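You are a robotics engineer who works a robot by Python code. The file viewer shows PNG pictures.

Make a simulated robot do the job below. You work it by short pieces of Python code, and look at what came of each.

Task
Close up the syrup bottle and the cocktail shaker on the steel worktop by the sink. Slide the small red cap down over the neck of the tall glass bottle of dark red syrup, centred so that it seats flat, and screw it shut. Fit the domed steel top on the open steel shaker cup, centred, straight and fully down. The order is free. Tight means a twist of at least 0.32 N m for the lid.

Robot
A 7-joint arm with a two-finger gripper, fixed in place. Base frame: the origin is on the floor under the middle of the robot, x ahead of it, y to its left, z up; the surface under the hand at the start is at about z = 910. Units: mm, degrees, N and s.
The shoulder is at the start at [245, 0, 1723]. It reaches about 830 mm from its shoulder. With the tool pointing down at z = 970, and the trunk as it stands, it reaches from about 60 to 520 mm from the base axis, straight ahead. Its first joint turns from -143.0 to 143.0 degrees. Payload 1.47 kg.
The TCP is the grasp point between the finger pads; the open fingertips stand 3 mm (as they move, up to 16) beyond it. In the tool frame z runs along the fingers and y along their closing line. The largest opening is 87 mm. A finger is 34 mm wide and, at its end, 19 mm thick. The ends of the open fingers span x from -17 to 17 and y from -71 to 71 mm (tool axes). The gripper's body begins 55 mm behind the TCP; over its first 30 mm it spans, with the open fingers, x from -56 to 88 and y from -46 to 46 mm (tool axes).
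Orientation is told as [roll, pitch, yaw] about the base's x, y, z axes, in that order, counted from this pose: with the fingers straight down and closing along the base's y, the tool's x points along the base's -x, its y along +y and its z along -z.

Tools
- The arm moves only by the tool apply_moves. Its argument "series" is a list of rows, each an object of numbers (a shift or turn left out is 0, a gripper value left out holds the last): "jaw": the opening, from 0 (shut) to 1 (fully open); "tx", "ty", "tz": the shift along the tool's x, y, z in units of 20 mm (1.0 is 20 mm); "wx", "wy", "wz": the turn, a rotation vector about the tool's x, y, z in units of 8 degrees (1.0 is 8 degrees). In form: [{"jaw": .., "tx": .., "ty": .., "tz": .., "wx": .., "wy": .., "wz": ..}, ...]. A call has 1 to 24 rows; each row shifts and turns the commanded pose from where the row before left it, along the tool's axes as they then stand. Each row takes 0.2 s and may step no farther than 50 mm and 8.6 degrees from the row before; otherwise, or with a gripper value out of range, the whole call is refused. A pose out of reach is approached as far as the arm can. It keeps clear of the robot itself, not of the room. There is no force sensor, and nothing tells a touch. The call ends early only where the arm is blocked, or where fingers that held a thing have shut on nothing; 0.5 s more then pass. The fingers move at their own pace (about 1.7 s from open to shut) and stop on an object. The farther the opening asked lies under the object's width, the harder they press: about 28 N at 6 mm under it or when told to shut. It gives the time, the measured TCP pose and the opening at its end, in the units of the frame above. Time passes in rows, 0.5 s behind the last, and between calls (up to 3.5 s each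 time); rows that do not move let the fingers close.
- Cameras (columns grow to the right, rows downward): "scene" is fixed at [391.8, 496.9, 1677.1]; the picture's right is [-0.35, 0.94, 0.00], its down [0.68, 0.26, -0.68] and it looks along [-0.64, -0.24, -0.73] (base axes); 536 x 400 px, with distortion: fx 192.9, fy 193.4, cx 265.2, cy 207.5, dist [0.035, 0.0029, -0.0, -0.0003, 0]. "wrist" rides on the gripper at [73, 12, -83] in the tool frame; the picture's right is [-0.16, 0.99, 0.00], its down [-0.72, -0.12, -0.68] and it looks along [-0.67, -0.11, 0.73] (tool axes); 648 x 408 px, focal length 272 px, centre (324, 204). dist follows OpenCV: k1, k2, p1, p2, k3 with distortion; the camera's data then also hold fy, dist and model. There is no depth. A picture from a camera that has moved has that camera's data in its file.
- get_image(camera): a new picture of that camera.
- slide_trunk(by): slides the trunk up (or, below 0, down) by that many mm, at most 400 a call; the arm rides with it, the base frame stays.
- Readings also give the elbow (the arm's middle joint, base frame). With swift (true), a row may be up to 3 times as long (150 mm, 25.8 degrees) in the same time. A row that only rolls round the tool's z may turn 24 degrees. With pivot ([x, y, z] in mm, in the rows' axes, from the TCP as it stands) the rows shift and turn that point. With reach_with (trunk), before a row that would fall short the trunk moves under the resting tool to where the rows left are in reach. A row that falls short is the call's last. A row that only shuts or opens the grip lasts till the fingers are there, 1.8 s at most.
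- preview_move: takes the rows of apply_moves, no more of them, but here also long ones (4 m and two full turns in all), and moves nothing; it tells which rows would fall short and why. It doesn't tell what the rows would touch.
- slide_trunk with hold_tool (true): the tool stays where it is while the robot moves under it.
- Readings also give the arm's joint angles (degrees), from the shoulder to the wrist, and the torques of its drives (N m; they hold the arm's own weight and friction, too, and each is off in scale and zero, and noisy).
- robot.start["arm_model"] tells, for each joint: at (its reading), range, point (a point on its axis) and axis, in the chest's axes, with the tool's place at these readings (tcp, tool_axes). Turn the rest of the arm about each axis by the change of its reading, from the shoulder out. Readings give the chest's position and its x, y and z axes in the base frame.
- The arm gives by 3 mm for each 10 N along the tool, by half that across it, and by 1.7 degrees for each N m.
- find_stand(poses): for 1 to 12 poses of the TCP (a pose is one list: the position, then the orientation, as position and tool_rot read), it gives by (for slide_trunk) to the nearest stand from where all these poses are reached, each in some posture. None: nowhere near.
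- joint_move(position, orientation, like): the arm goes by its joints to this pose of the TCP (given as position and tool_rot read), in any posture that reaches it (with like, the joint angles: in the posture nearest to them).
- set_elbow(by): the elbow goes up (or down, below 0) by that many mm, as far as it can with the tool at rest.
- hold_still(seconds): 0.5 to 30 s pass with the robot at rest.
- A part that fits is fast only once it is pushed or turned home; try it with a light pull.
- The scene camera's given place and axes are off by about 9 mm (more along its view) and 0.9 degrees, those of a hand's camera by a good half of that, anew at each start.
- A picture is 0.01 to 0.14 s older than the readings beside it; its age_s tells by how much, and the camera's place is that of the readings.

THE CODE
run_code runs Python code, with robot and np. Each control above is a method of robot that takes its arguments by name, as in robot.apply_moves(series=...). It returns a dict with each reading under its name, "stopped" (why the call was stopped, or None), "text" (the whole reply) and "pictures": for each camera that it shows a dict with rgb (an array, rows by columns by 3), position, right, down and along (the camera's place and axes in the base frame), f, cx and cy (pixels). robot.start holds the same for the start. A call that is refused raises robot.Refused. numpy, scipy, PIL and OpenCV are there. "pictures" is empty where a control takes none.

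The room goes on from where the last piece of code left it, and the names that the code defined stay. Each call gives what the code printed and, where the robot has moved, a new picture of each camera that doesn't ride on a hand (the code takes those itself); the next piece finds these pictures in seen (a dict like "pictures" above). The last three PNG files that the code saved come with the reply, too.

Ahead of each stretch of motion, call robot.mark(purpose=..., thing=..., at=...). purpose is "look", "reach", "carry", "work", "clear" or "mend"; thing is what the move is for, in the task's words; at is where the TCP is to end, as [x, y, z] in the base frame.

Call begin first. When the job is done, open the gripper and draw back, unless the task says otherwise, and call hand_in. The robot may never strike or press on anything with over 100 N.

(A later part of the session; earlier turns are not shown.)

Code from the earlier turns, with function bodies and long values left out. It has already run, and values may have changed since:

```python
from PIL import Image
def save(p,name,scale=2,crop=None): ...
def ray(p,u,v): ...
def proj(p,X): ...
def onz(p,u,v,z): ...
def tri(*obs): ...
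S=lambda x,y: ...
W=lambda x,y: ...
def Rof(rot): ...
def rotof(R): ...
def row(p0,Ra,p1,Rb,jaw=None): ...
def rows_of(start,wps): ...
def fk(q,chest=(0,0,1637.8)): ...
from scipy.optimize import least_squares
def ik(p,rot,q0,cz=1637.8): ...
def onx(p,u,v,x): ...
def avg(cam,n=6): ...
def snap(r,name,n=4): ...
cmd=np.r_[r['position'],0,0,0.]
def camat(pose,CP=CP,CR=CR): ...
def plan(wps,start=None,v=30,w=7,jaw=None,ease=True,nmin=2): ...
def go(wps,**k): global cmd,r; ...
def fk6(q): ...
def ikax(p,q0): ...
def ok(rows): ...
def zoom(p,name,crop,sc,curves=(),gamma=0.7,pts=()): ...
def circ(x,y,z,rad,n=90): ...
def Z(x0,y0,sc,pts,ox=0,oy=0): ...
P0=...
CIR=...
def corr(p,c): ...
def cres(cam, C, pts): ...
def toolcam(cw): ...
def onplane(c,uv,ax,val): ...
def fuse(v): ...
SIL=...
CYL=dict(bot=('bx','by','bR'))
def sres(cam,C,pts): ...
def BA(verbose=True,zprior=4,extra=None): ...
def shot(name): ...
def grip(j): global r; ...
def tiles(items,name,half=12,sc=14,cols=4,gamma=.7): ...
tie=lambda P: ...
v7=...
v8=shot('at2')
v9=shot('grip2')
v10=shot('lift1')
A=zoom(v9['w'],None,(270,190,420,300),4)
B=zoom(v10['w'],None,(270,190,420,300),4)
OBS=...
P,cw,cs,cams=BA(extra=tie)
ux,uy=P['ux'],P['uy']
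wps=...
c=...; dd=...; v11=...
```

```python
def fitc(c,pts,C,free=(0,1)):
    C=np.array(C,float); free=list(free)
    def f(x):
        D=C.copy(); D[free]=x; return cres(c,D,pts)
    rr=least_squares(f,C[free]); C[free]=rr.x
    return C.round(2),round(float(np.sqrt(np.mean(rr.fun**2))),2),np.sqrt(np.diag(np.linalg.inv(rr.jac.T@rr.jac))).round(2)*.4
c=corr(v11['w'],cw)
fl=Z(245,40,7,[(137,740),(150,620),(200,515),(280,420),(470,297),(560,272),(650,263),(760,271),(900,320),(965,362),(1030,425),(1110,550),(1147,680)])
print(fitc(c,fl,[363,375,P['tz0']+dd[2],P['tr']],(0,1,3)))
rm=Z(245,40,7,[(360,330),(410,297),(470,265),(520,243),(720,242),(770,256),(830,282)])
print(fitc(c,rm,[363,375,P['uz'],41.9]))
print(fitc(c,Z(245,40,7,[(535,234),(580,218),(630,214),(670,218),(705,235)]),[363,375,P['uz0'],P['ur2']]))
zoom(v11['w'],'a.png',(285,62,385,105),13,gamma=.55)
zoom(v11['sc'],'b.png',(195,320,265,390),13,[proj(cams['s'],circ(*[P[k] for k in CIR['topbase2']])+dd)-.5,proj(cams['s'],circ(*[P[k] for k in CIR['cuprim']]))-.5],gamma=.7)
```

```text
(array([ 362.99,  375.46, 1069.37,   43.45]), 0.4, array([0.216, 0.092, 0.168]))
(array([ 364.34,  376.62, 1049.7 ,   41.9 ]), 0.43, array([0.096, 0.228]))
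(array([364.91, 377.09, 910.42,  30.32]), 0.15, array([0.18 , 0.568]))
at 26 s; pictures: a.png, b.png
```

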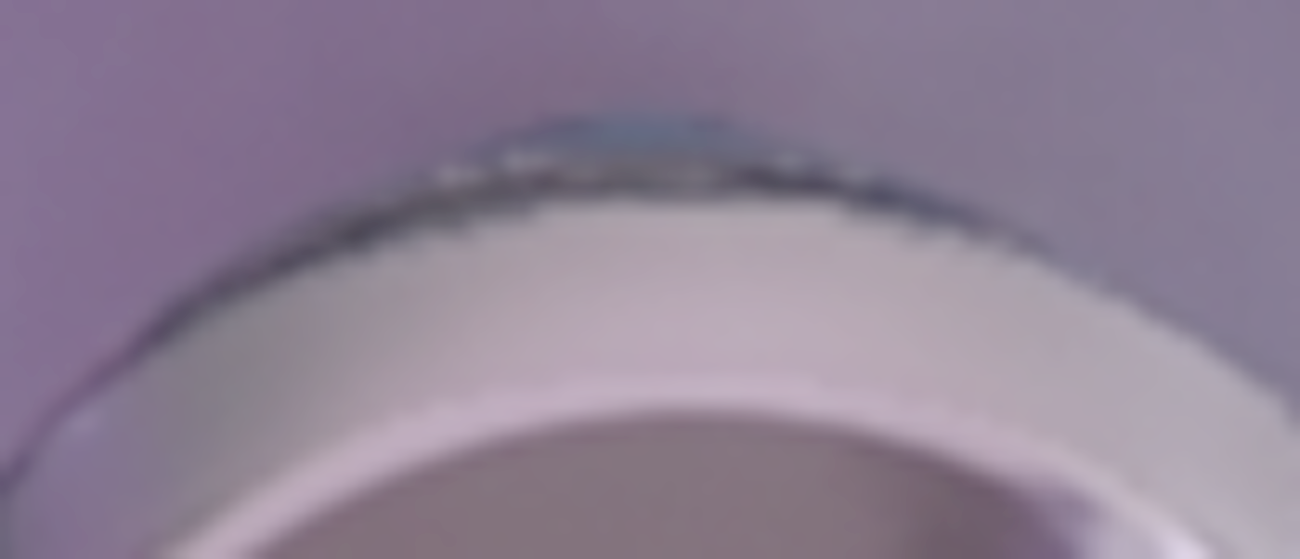

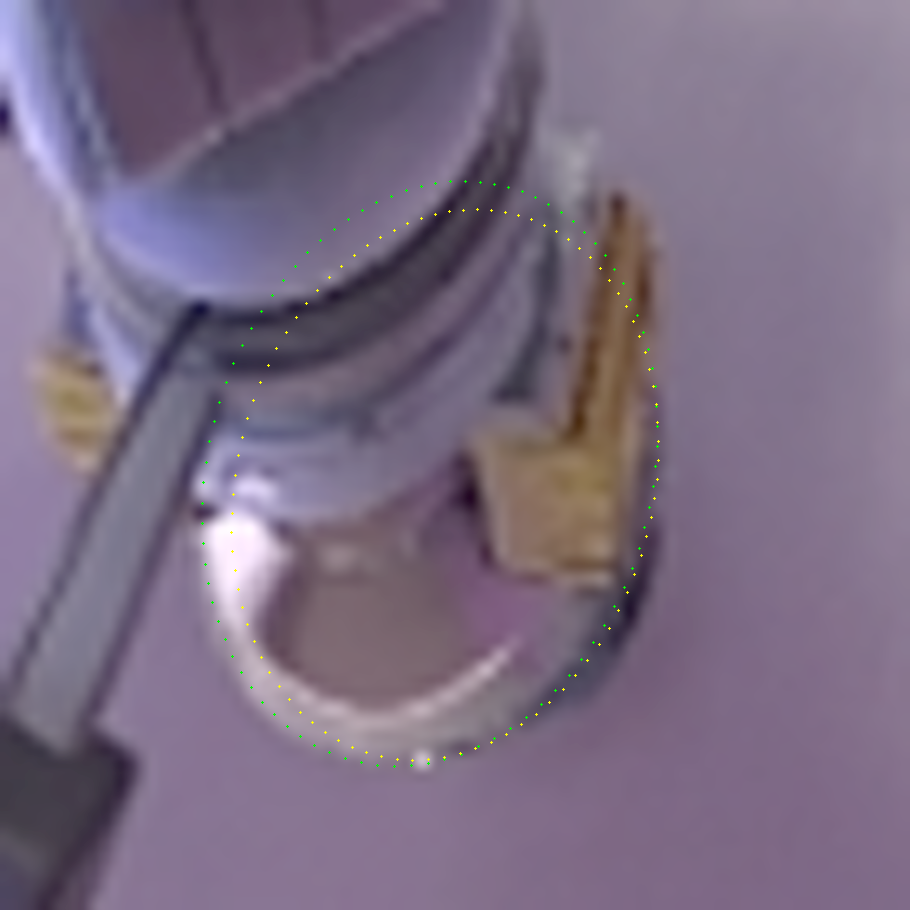

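```python
robot.mark(purpose='carry',thing='domed steel top',at=[364.4,376.5,1110])
go([[364.4,376.5,1122,0,12,193],[364.4,376.5,1110,0,12,193]],v=5)
v12=shot('in'); 
def cupview(v,name='a.png'):
    c=corr(v['w'],cw); dd=v['pos']-v9['pos']
    zoom(v['w'],name,(235,45,435,285),5,[proj(c,circ(*[P[k] for k in CIR['topbase2']])+dd)-.5,proj(c,circ(*[P[k] for k in CIR['cuprim']]))-.5,proj(c,circ(*[P[k] for k in CIR['cupbase']]))-.5,proj(c,circ(*[P[k] for k in CIR['knobhi2']])+dd)-.5],gamma=.55)
cupview(v12)
A=zoom(v11['w'],None,(255,60,420,160),7,gamma=.55);B=zoom(v12['w'],None,(255,60,420,160),7,gamma=.55)
Image.fromarray(np.vstack([A,B])).save('b.png')
```

```text
cmd [ 364.4  376.5 1110.     0.    12.   193. ]
clock: 27.6
position: [365.3, 377.2, 1112.3]
tool_rot: [0.2, 11.8, -166.9]
width: 42.5
joint angles: [-52.9, 9.6, -30.3, 21.1, -66.9, -35.8, -137.9]
joint torques: [0.95, 3.54, -1.48, -0.19, 0.1, 0.79, -0.02]
elbow: [232.5, 231.7, 1289.7]
joints allow a turn about the tool's z of: [310.0, -30.0]
trunk travel left (down, up): [-856.0, 384.0]
chest position: [-0.4, 0.6, 1478.9]
chest axes: [[1.0, 0.0, 0.0004], [0.0, 1.0, 0.0003], [-0.0004, -0.0003, 1.0]]
view 12
at 28 s; pictures: scene, a.png, b.png
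```

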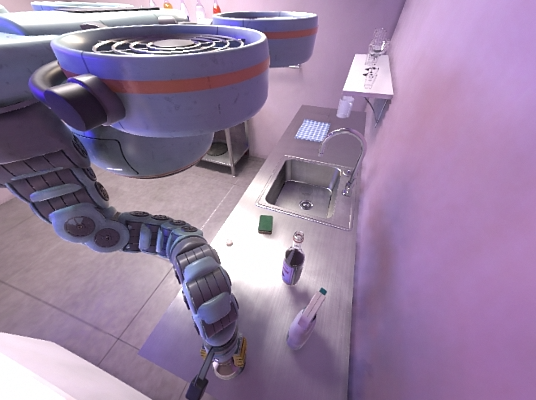

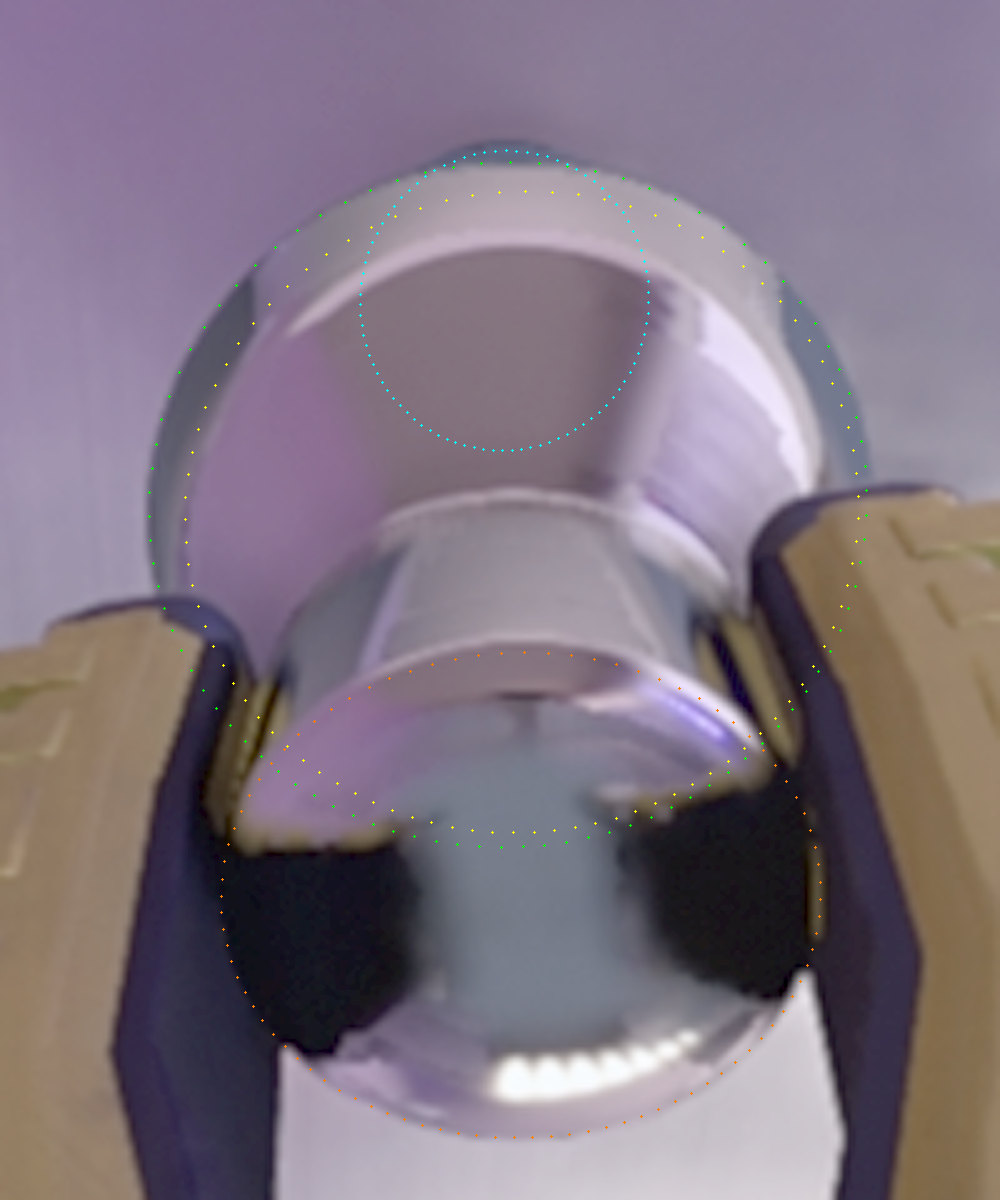

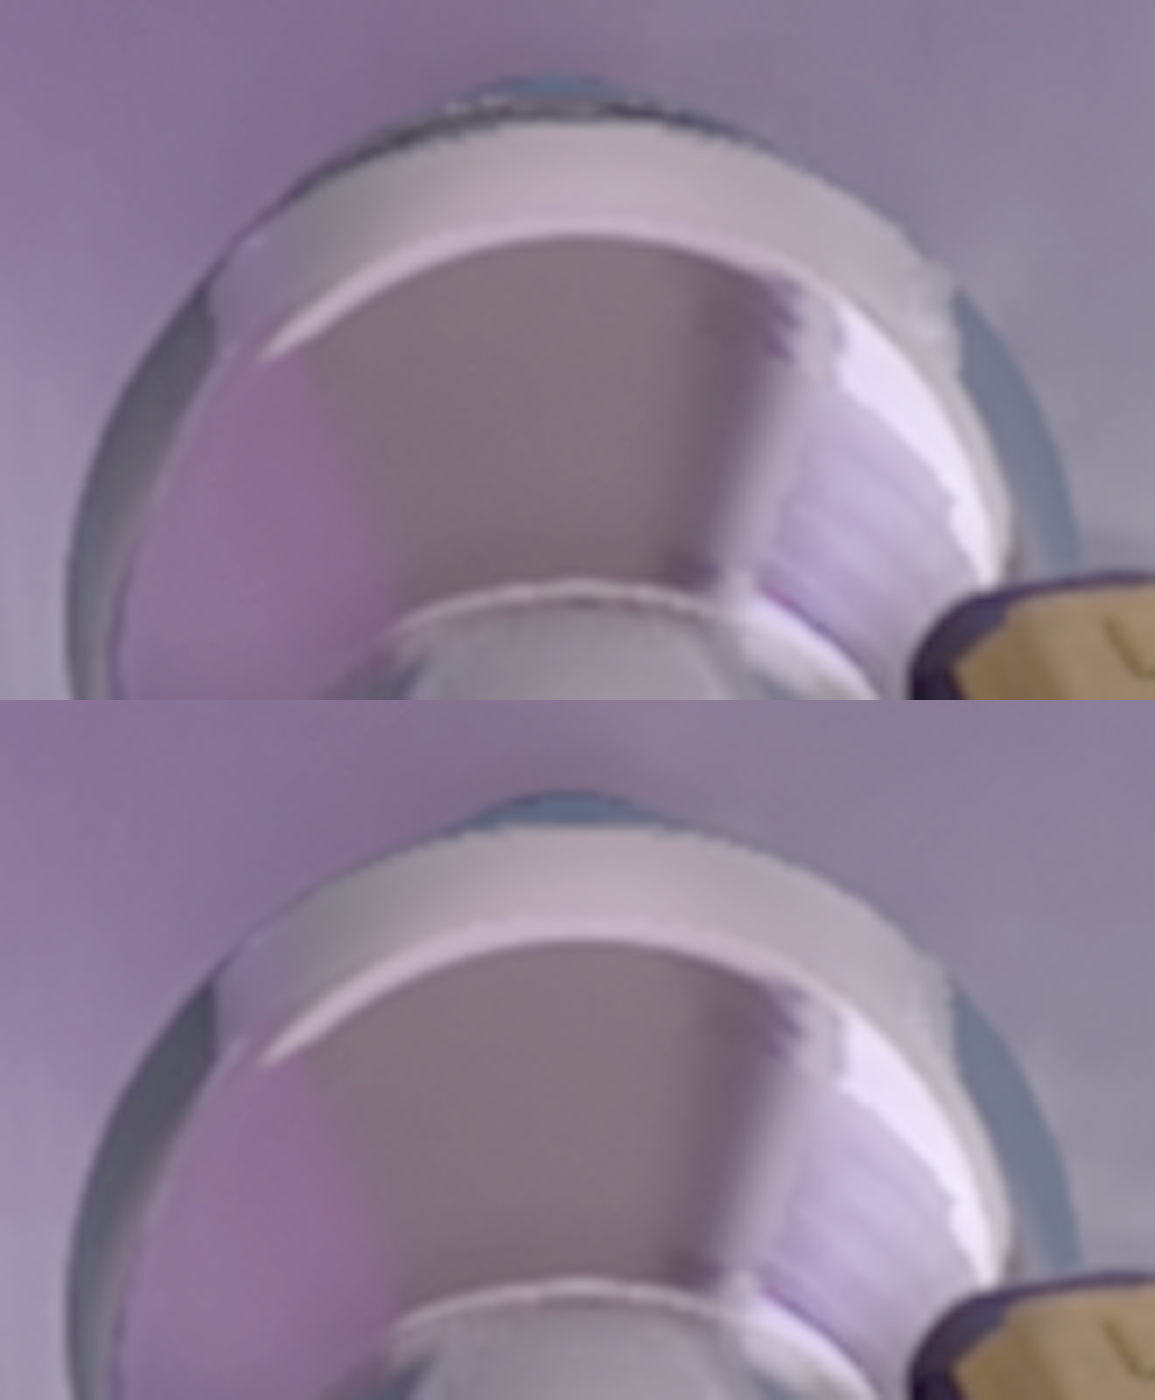

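```python
robot.mark(purpose='work',thing='domed steel top',at=[364.4,376.5,1107])
go([[364.2,376.3,1101,0,12,193]],v=3,ease=False)
v13=shot('press'); cupview(v13)
```

```text
cmd [ 364.2  376.3 1101.     0.    12.   193. ]
clock: 28.7
position: [366.4, 376.0, 1111.2]
tool_rot: [0.0, 12.1, -167.2]
width: 43.7
joint angles: [-52.7, 9.5, -30.2, 21.0, -66.7, -35.6, -137.5]
joint torques: [-0.06, -11.0, 1.96, -7.2, 0.65, -0.55, -0.15]
elbow: [234.0, 233.6, 1292.4]
joints allow a turn about the tool's z of: [300.0, -30.0]
trunk travel left (down, up): [-856.0, 384.0]
chest position: [-0.1, 1.0, 1479.0]
chest axes: [[1.0, 0.0, 0.0013], [0.0, 1.0, 0.0011], [-0.0013, -0.0011, 1.0]]
view 13
at 29 s; pictures: scene, a.png
```

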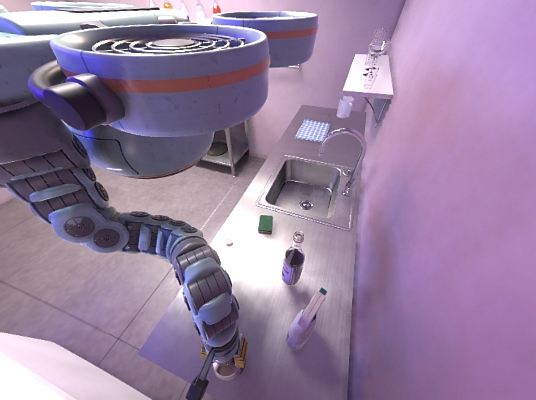

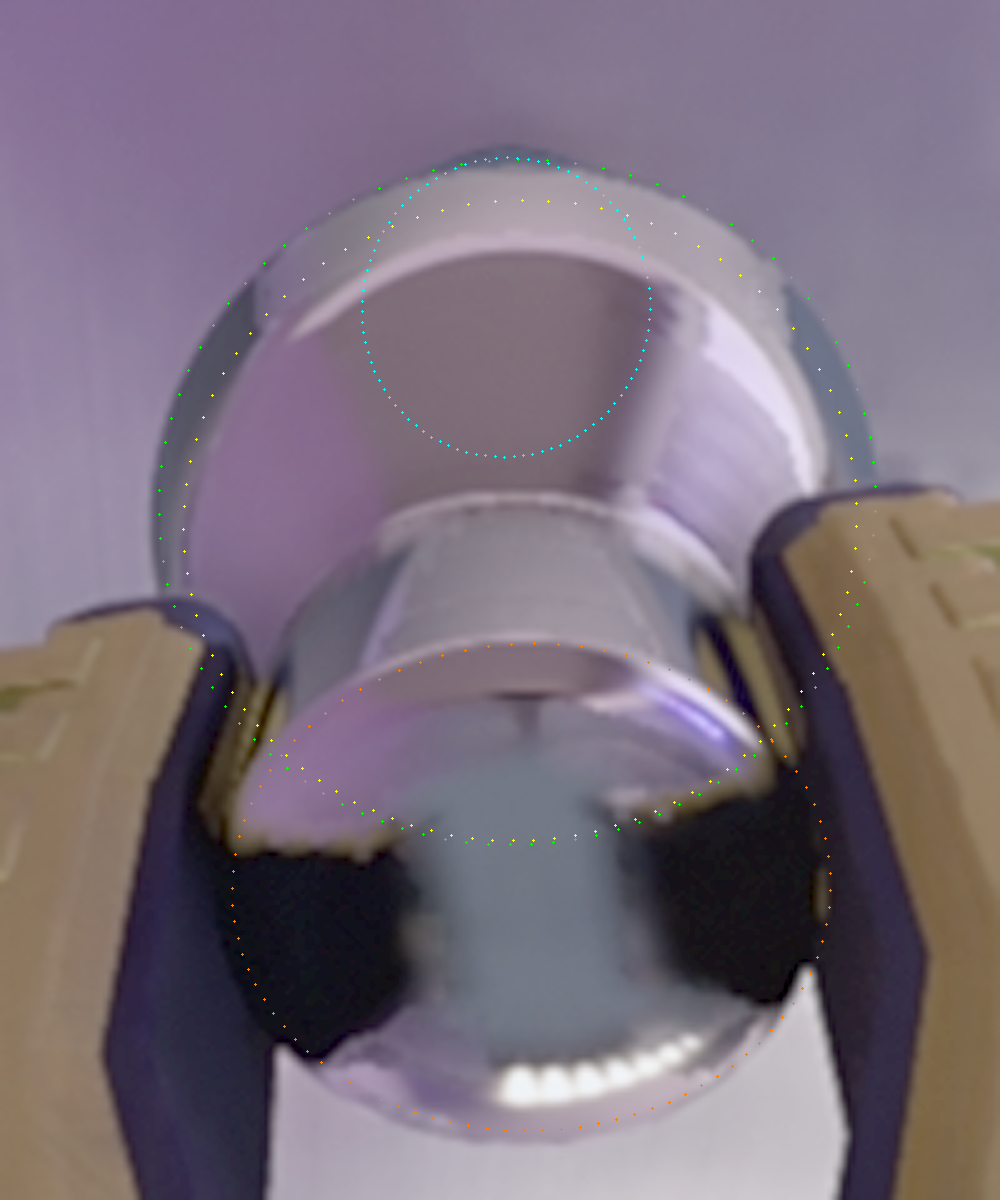

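```python
print(fitc(cams[7],Z(120,0,4,[(300,278),(400,338),(500,378),(600,400),(700,406),(800,396),(900,365),(1000,308),(1080,243)]),[P['ux'],P['uy'],1040,40.4],(2,)))
print(fitc(cams[2],Z(265,170,8,[(250,925),(310,942),(620,920),(680,890)]),[P['ux'],P['uy'],1040,40.4],(2,)))
# flange height from the views, for several radii
for rad in (41.5,42,42.5,43,43.5):
    out=[]
    for v,cn,pts in OBS:
        if cn=='topbase': C,e,_=fitc(cams[v],pts,[P['tx'],P['ty'],922,rad],(0,1,2)); out.append((v,C[:3].round(1).tolist(),e))
    C,e,_=fitc(corr(v11['w'],cw),fl,[363,375,1070,rad],(0,1,2)); out.append((11,C[:2].tolist(),round(C[2]-(v11['pos']-v9['pos'])[2],1),e))
    print(rad,out)
```

```text
(array([ 363.42,  375.51, 1040.67,   40.4 ]), 4.23, array([0.176]))
(array([ 363.42,  375.51, 1037.97,   40.4 ]), 0.58, array([0.296]))
41.5 [(2, [199.2, 356.0, 936.8], 0.38), (3, [204.7, 355.5, 927.3], 0.33), (4, [204.7, 355.0, 926.1], 0.37), (11, [365.71, 375.78], np.float64(929.0), 0.4)]
42 [(2, [200.4, 356.3, 933.5], 0.38), (3, [204.1, 356.2, 924.8], 0.33), (4, [204.2, 355.8, 924.4], 0.37), (11, [365.01, 375.7], np.float64(927.2), 0.4)]
42.5 [(2, [201.6, 356.6, 930.2], 0.38), (3, [203.6, 356.8, 922.3], 0.33), (4, [203.7, 356.6, 922.8], 0.37), (11, [364.32, 375.62], np.float64(925.4), 0.4)]
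43 [(2, [202.8, 356.8, 926.8], 0.38), (3, [203.0, 357.5, 919.9], 0.33), (4, [203.2, 357.3, 921.1], 0.37), (11, [363.62, 375.53], np.float64(923.6), 0.4)]
43.5 [(2, [204.0, 357.1, 923.5], 0.38), (3, [202.4, 358.2, 917.4], 0.33), (4, [202.7, 358.1, 919.4], 0.37), (11, [362.93, 375.45], np.float64(921.8), 0.4)]
at 29 s; pictures: none, as the robot has not moved
```

```python
robot.mark(purpose='work',thing='domed steel top',at=[364.4,376.5,1107])
go([[364.2,376.3,1094,0,12,193]],v=2.5,ease=False)
v14=shot('press2'); cupview(v14)
```

```text
cmd [ 364.2  376.3 1094.     0.    12.   193. ]
clock: 29.5
position: [366.8, 378.9, 1107.2]
tool_rot: [0.0, 12.3, -167.1]
width: 45.2
joint angles: [-52.4, 9.3, -30.1, 20.7, -66.3, -35.2, -137.0]
joint torques: [0.02, -15.78, 2.55, -8.83, 0.86, -1.3, 0.05]
elbow: [235.7, 232.5, 1289.3]
joints allow a turn about the tool's z of: [300.0, -30.0]
trunk travel left (down, up): [-856.0, 384.0]
chest position: [-0.8, 1.0, 1478.0]
chest axes: [[1.0, 0.0, 0.0016], [0.0, 1.0, 0.0013], [-0.0016, -0.0013, 1.0]]
view 14
at 30 s; pictures: scene, a.png
```

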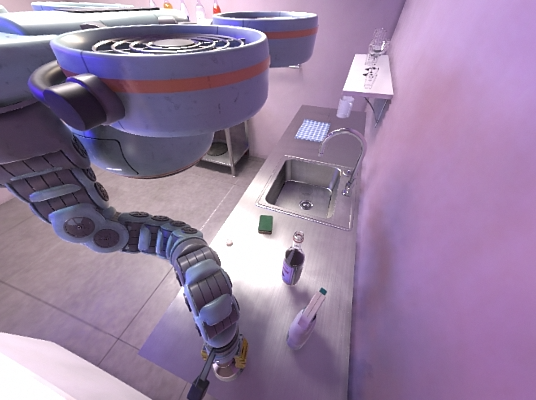

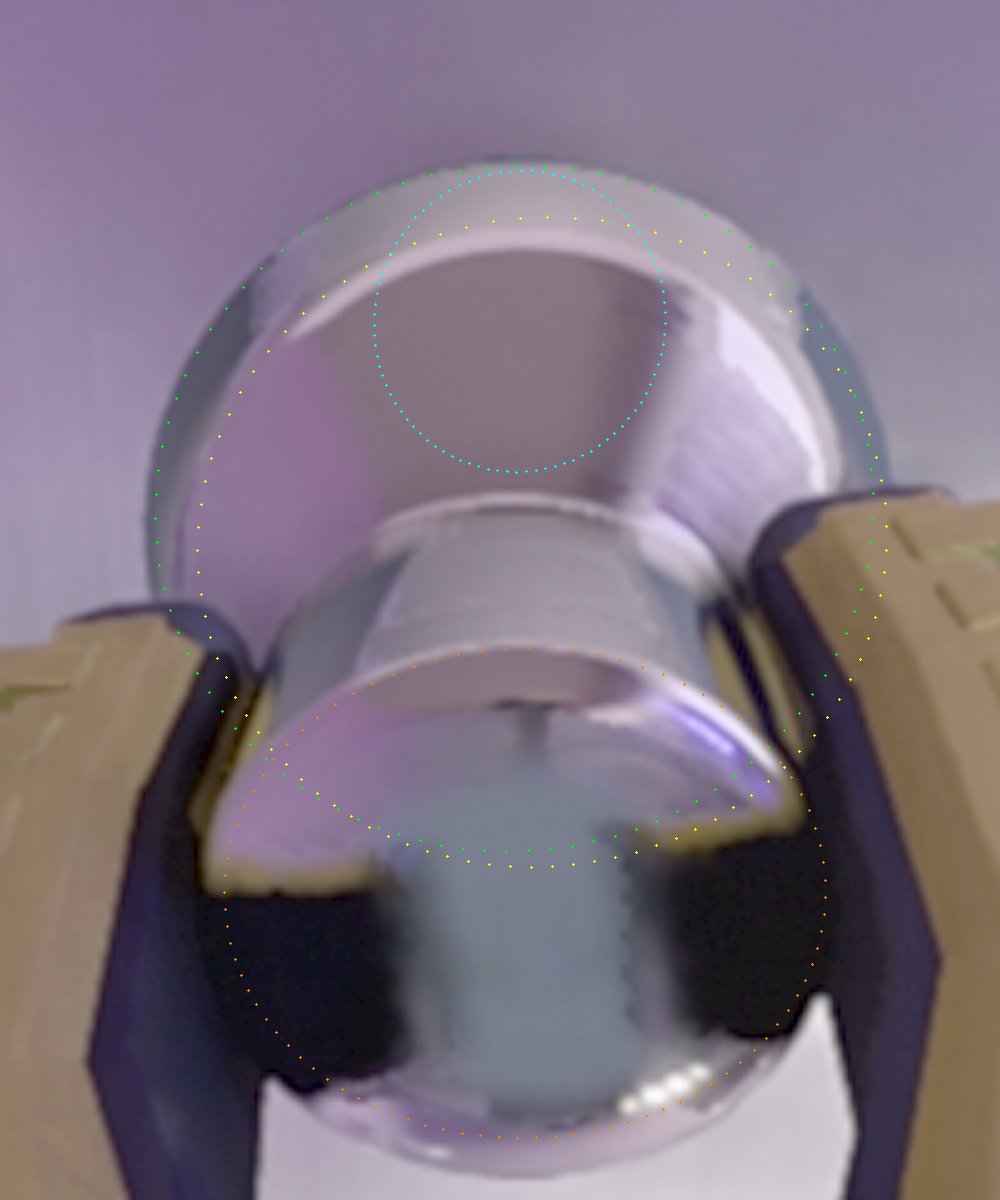

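```python
robot.mark(purpose='work',thing='domed steel top',at=[364.2,376.3,1122])
go([[364.2,376.3,1122,0,12,193]],v=7)
v15=shot('pull'); cupview(v15)
ims=[zoom(v['sc'],None,(200,330,270,400),7,gamma=.8) for v in (v11,v14,v15)]
Image.fromarray(np.hstack(ims)).save('b.png')
ims=[zoom(v['w'],None,(275,50,395,105),8,gamma=.6) for v in (v11,v14,v15)]
Image.fromarray(np.vstack(ims)).save('c.png')
```

```text
cmd [ 364.2  376.3 1122.     0.    12.   193. ]
clock: 31.2
position: [363.0, 375.9, 1122.1]
tool_rot: [0.0, 12.0, -166.8]
width: 44.3
joint angles: [-54.4, 9.8, -30.4, 21.7, -68.2, -36.4, -139.1]
joint torques: [-0.22, 12.41, -3.13, 3.05, -0.37, 0.72, -0.04]
elbow: [229.0, 235.2, 1294.8]
joints allow a turn about the tool's z of: [310.0, -30.0]
trunk travel left (down, up): [-856.0, 384.0]
chest position: [-0.8, -0.4, 1478.3]
chest axes: [[1.0, 0.0, -0.0002], [0.0, 1.0, -0.0002], [0.0002, 0.0002, 1.0]]
view 15
at 31 s; pictures: scene, a.png, b.png, c.png
```

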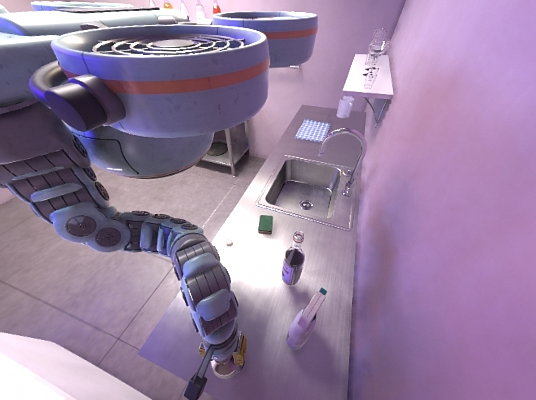

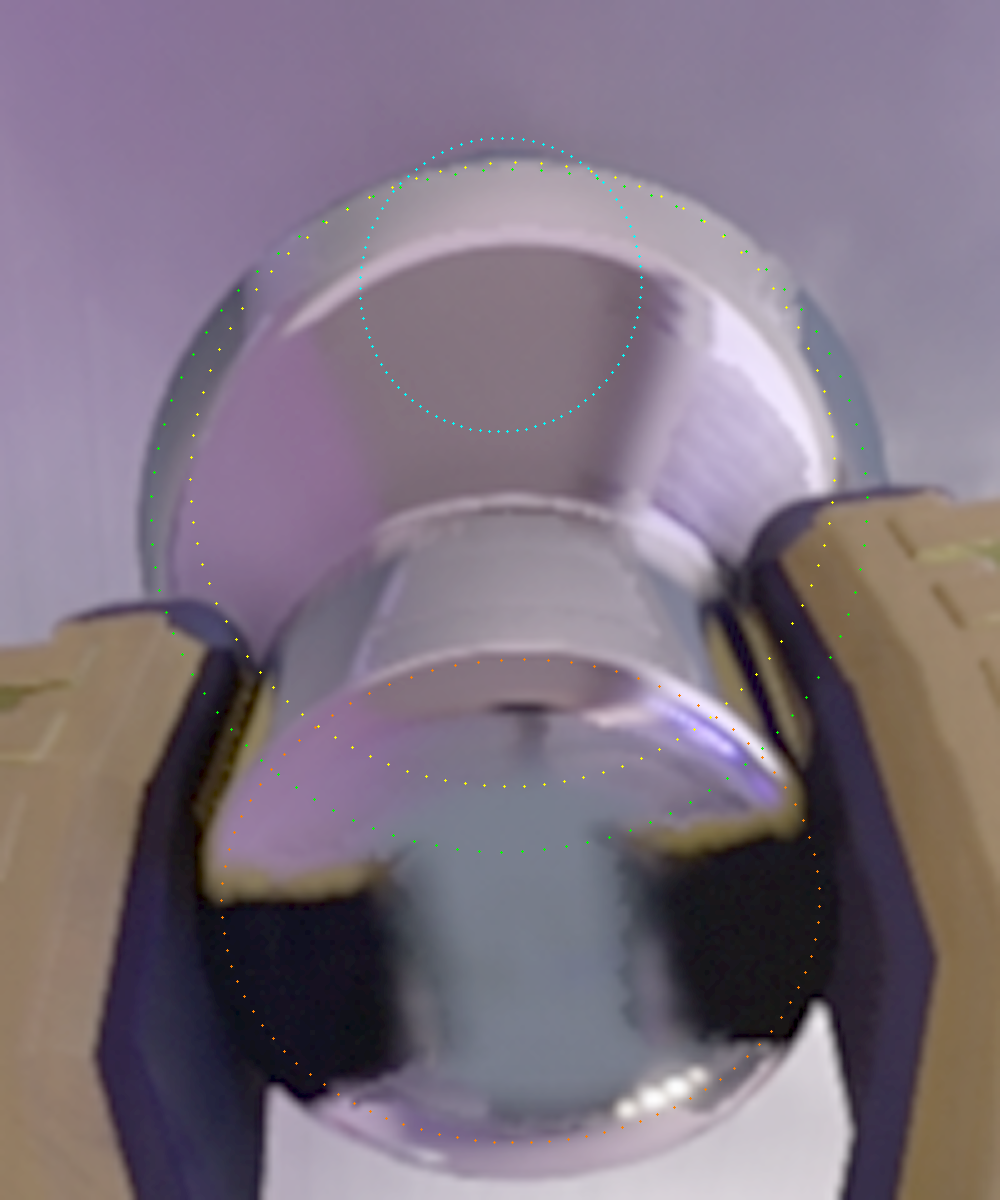

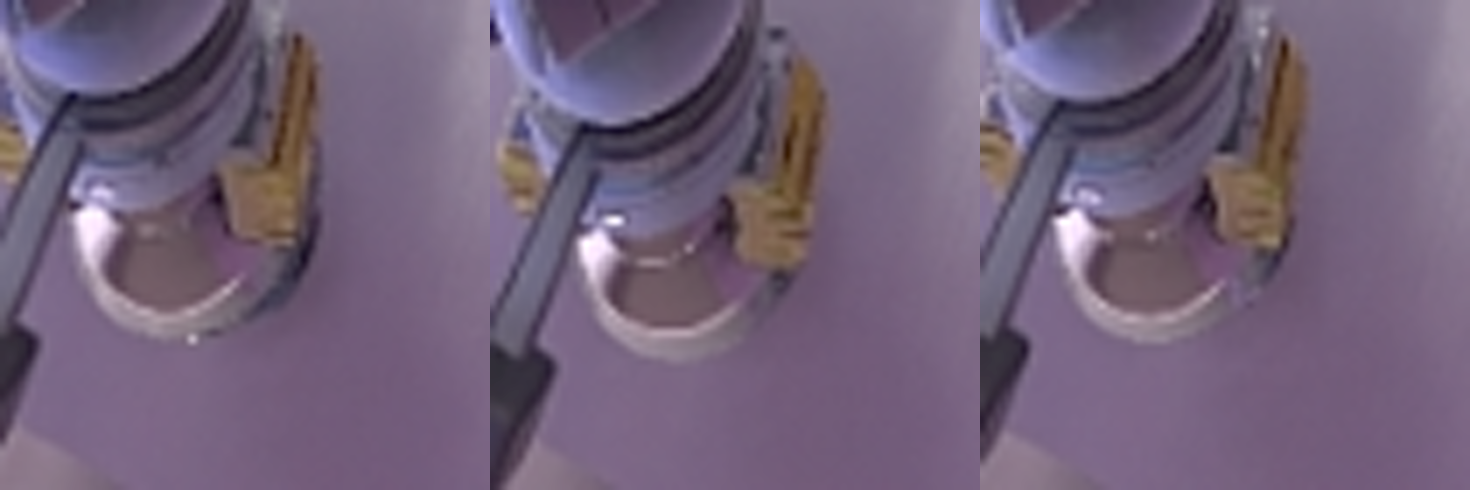

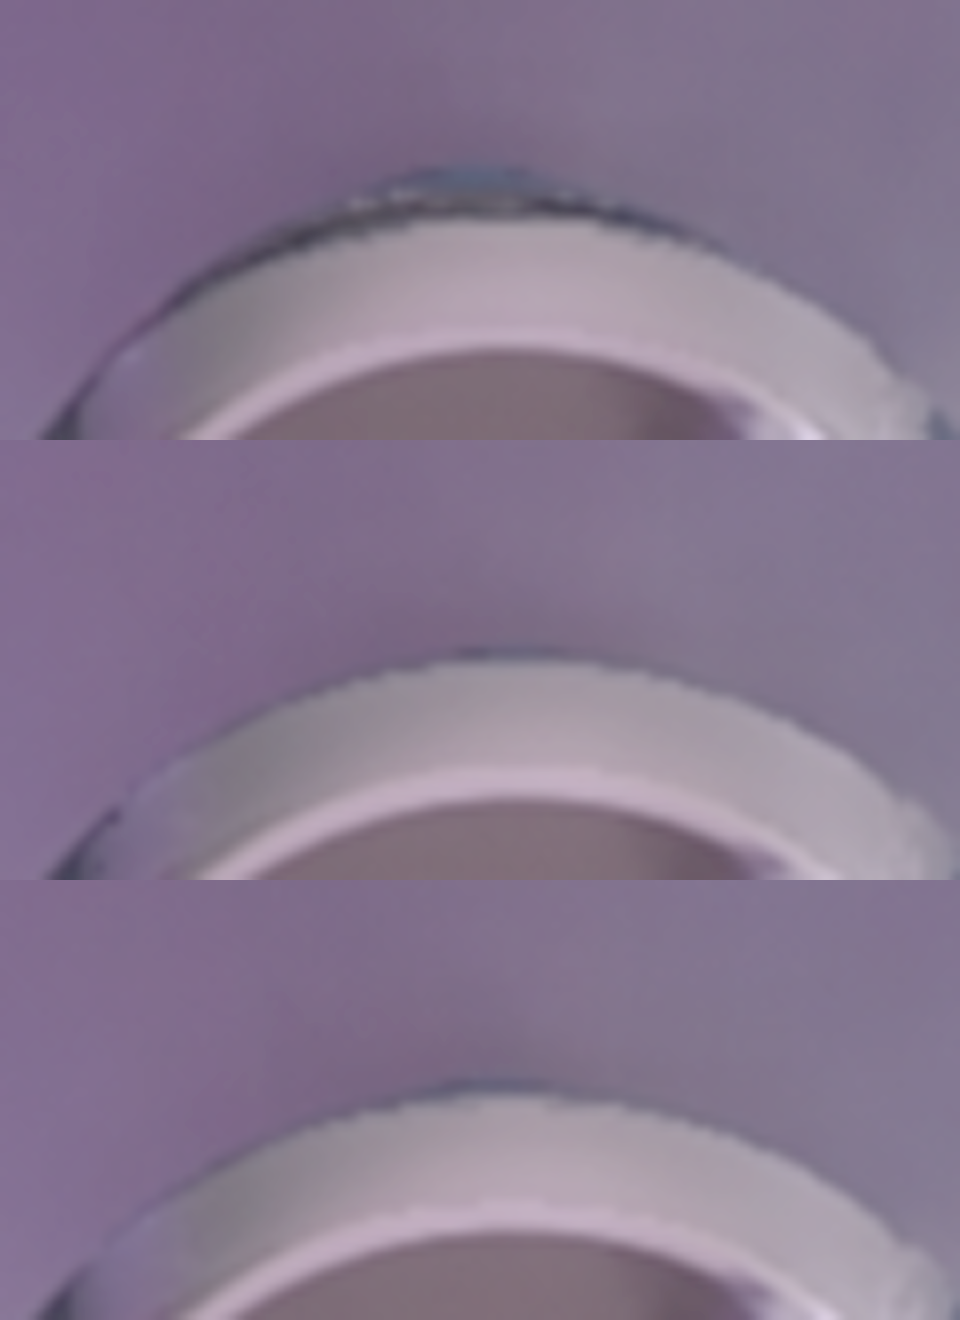

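```python
robot.mark(purpose='carry',thing='cocktail shaker',at=[364.2,376.3,1105])
go([[364.2,376.3,1104.5,0,12,193]],v=6)
for tail in ([[120,250,1060,0,4,205],[20,175,1010,0,0,215],[1,160,975,0,0,220],[1,160,927,0,0,220],[1,165,1000,0,0,222],[10,280,1150,0,0,240],[30,400,1235,0,0,262],[51,461,1240,0,0,270],[51,461,1190,0,0,270]],
             [[120,250,1060,0,4,193],[20,175,1010,0,0,193],[1,160,975,0,0,193],[1,160,927,0,0,193],[1,165,1000,0,0,197],[10,280,1150,0,0,225],[30,400,1235,0,0,255],[51,461,1240,0,0,270],[51,461,1190,0,0,270]]):
    print(robot.preview_move(series=rows_of(cmd,[[300,360,1118,0,12,193],[220,320,1100,0,8,195]]+tail))['text'])
```

```text
cmd [ 364.2  376.3 1104.5    0.    12.   193. ]
clock: 32.4
position: [362.9, 375.5, 1106.3]
tool_rot: [0.0, 12.1, -166.9]
width: 44.3
joint angles: [-52.9, 9.3, -30.0, 21.0, -66.4, -35.4, -137.5]
joint torques: [0.76, 8.98, -2.49, 2.35, -0.17, 0.59, -0.01]
elbow: [231.7, 228.8, 1286.7]
joints allow a turn about the tool's z of: [300.0, -30.0]
trunk travel left (down, up): [-856.0, 384.0]
chest position: [-0.7, -0.3, 1478.4]
chest axes: [[1.0, 0.0, 0.0], [0.0, 1.0, 0.0], [0.0, 0.0, 1.0]]
would fall short: row 8, 9, 10 (row 8: the arm would meet the robot's body; short by 80.0 mm and 7.0 degrees; another posture of the arm reaches the last pose; with reach_with the robot looks for a place from which the rows are in reach)
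would fall short: row 8, 9, 10 (row 8: the arm would meet the robot's body; short by 81.0 mm and 12.0 degrees; another posture of the arm reaches the last pose; with reach_with the robot looks for a place from which the rows are in reach)
at 32 s; pictures: scene
```

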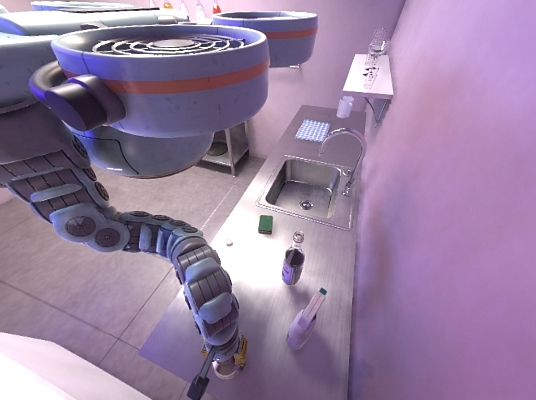

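```python
robot.mark(purpose='clear',thing='cocktail shaker',at=[300,360,1118])
grip(0.68)
wps=[[335,369.5,1113,0,12,193],[295,358,1117,0,11,193],[220,320,1100,0,8,196],[120,250,1060,0,4,205],[25,178,1012,0,0,215],[1,160,980,0,0,220]]
if ok(plan(wps,v=32)[0]):
    robot.mark(purpose='reach',thing='small red cap',at=[1,160,927])
    go(wps,v=32); v16=shot('overcap'); save(v16['w'],'b.png',2)
    c=corr(v16['w'],cw)
    zoom(v16['w'],'a.png',(285,80,375,170),11,[proj(c,circ(*[P[k] for k in CIR[n]]))-.5 for n in ('captop','capbase')])
    zoom(v16['sc'],'c.png',(195,320,265,390),13,[proj(cams['s'],circ(P['ux'],P['uy'],P['uz'],P['tr']))-.5,proj(cams['s'],circ(P['ux'],P['uy'],P['uz']+P['kz1']-P['tz0'],P['kr']))-.5],gamma=.7)
```

```text
clock: 33.4
position: [364.0, 376.8, 1104.3]
tool_rot: [0.0, 12.0, -166.9]
width: 60.4
joint angles: [-52.6, 9.2, -30.0, 20.8, -66.1, -35.3, -137.3]
joint torques: [-0.19, 9.23, -3.37, 2.14, -0.27, 0.19, -0.08]
elbow: [228.7, 230.7, 1285.2]
joints allow a turn about the tool's z of: [300.0, -30.0]
trunk travel left (down, up): [-856.0, 384.0]
chest position: [-0.7, -0.3, 1478.3]
chest axes: [[1.0, 0.0, 0.0], [0.0, 1.0, 0.0], [0.0, 0.0, 1.0]]
17 every row is in reach
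cmd [  1. 160. 980.   0.   0. 220.]
clock: 37.3
position: [-0.3, 160.5, 980.8]
tool_rot: [0.0, 0.3, -140.1]
width: 60.4
joint angles: [-117.5, 0.0, -29.5, 22.5, -59.2, -30.0, -102.4]
joint torques: [-0.46, 5.94, -3.87, 1.81, 0.08, 0.0, -0.12]
elbow: [70.8, 16.6, 1225.3]
joints allow a turn about the tool's z of: [270.0, -80.0]
trunk travel left (down, up): [-856.0, 384.0]
chest position: [0.7, 0.5, 1481.5]
chest axes: [[1.0, 0.0, 0.0], [0.0, 1.0, 0.0], [0.0, 0.0, 1.0]]
view 16
at 37 s; pictures: scene, b.png, a.png, c.png
```

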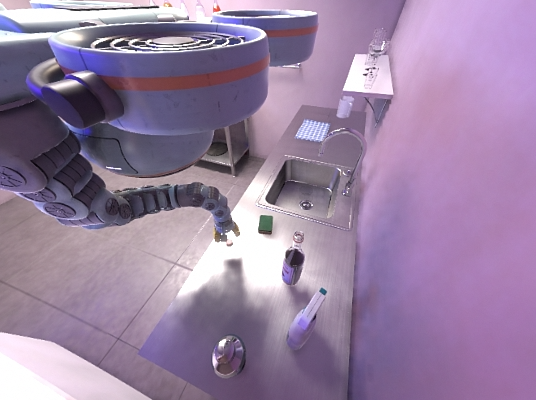

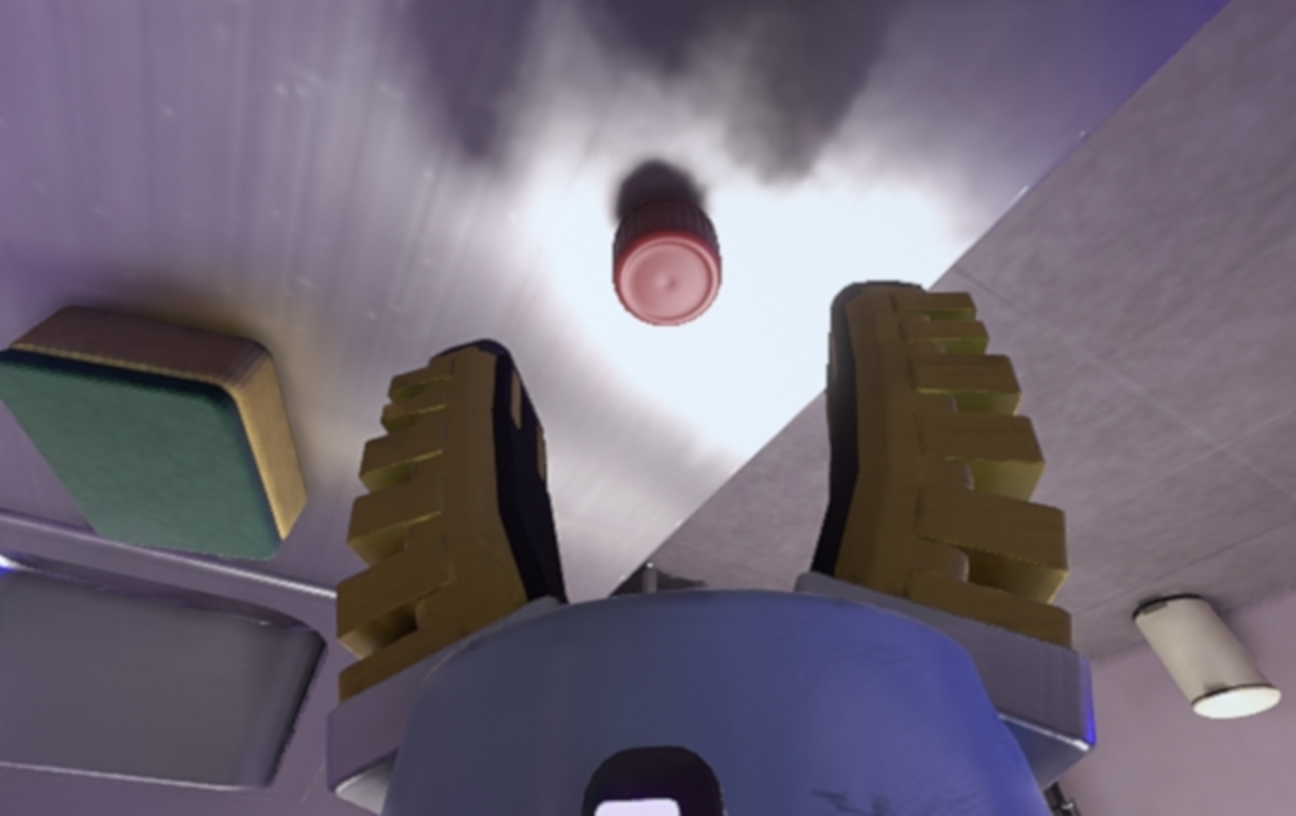

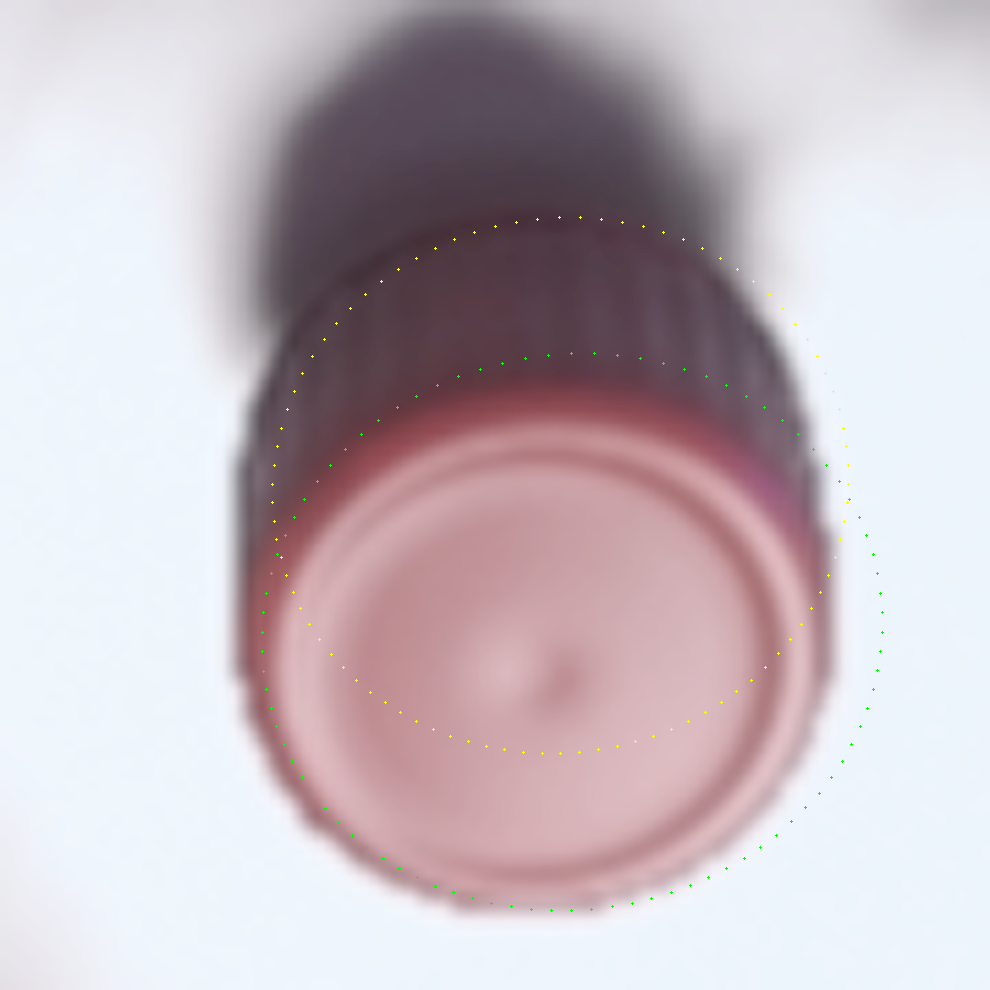

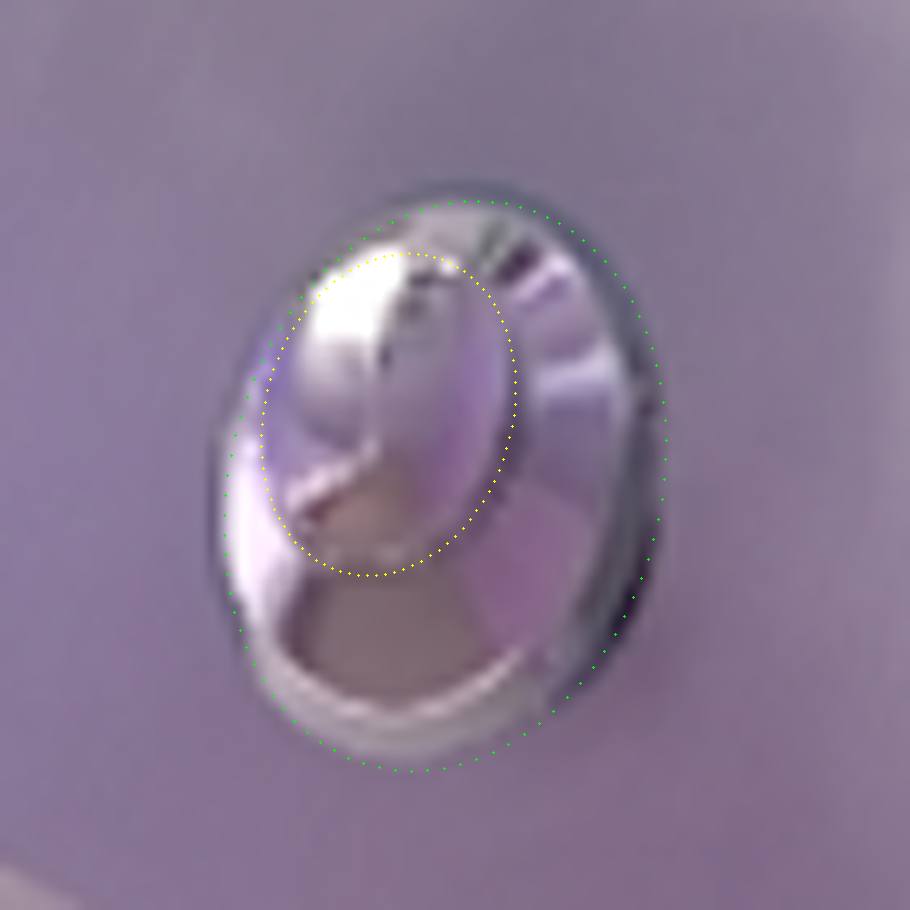

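```python
P0.update(cr1=15.0); CIR.update(captop=('cx','cy','cz','cr1')); CYL.update(cap=('cx','cy','cr'))
OBS+=[(16,'captop',Z(285,80,11,[(250,680),(280,540),(360,445),(450,398),(550,388),(660,412),(760,485),(820,600),(815,730),(750,835),(650,893),(530,912),(410,888),(310,815)])),
(16,'capbase',Z(285,80,11,[(248,420),(285,335),(360,262),(450,220),(540,210),(630,225),(720,275),(780,350),(812,440)]))]
SIL+=[(16,'cap',Z(285,80,11,[(236,500),(236,570),(237,640),(822,500),(831,570)]))]
P,cw,cs,cams=BA(extra=tie,verbose=False)
print({k:round(P[k],1) for k in ('zt','cx','cy','cz','cr','cr1','bx','by','rz','rr')},toolcam(cw)['position'],(cams[16]['position']-corr(v16['w'],cw)['position']).round(1))
print([onplane(toolcam(cw),a,0,17).round(1) for a in Z(170,0,5,[(645,862),(982,810),(590,810),(1050,735)])])
cx,cy=P['cx'],P['cy']
for path in ([[-5,175,965,0,0,220],[-25,270,1060,0,0,228],[-45,350,1170,0,0,240],[-35,385,1232,0,0,250],[10,425,1243,0,0,260],[51,461,1235,0,0,268],[51,461,1190,0,0,268]],
             [[0,175,965,0,0,220],[5,280,1050,0,0,228],[0,345,1140,0,0,240],[-5,385,1215,0,0,250],[20,425,1240,0,0,260],[51,461,1235,0,0,268],[51,461,1190,0,0,268]]):
    print(robot.preview_move(series=rows_of(cmd,[[cx,cy,927,0,0,220]]+path))['text'])
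```

```text
{'zt': np.float64(909.8), 'cx': np.float64(0.1), 'cy': np.float64(160.9), 'cz': np.float64(928.7), 'cr': np.float64(15.7), 'cr1': np.float64(14.9), 'bx': np.float64(51.1), 'by': np.float64(461.4), 'rz': np.float64(1188.0), 'rr': np.float64(15.2)} [ 78.71543457   6.91182641 -83.19623585] [ 0.  -0.2  0.2]
[array([ 17. , -13.2,   3.9]), array([17. , 13.4,  4.2]), array([ 17. , -18.4,  12.4]), array([17. , 20. , 13.2])]
every row is in reach
every row is in reach
at 37 s; pictures: scene
```

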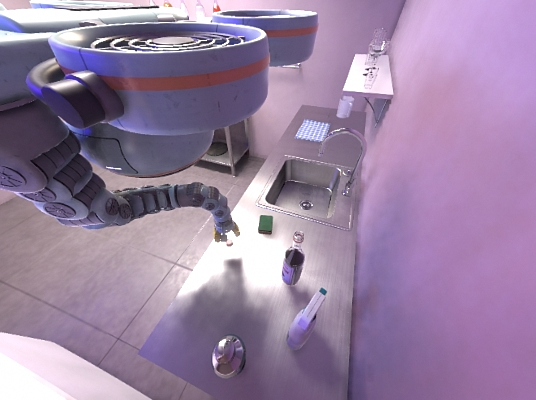

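```python
robot.mark(purpose='reach',thing='small red cap',at=[0.3,160.8,926])
go([[0.3,160.8,926,0,0,220]],v=16,jaw=0.48)
v17=shot('atcap'); c=corr(v17['w'],cw)
zoom(v17['w'],'a.png',(255,120,425,260),7,[proj(c,circ(*[P[k] for k in CIR[n]]))-.5 for n in ('captop','capbase')],pts=proj(toolcam(cw),np.array([[0,0,-2.5]]))-.5)
```

```text
cmd [3.000e-01 1.608e+02 9.260e+02 0.000e+00 0.000e+00 2.200e+02]
clock: 38.9
position: [-0.5, 161.8, 926.0]
tool_rot: [-0.1, 0.1, -140.0]
width: 43.2
joint angles: [-107.5, 0.3, -25.6, 17.5, -52.6, -26.2, -96.6]
joint torques: [0.0, 5.24, -4.53, 1.68, 0.11, -0.03, -0.15]
elbow: [83.4, 35.0, 1200.4]
joints allow a turn about the tool's z of: [270.0, -80.0]
trunk travel left (down, up): [-856.0, 384.0]
chest position: [0.7, 0.5, 1481.5]
chest axes: [[1.0, 0.0, 0.0], [0.0, 1.0, 0.0], [0.0, 0.0, 1.0]]
view 17
at 39 s; pictures: scene, a.png
```

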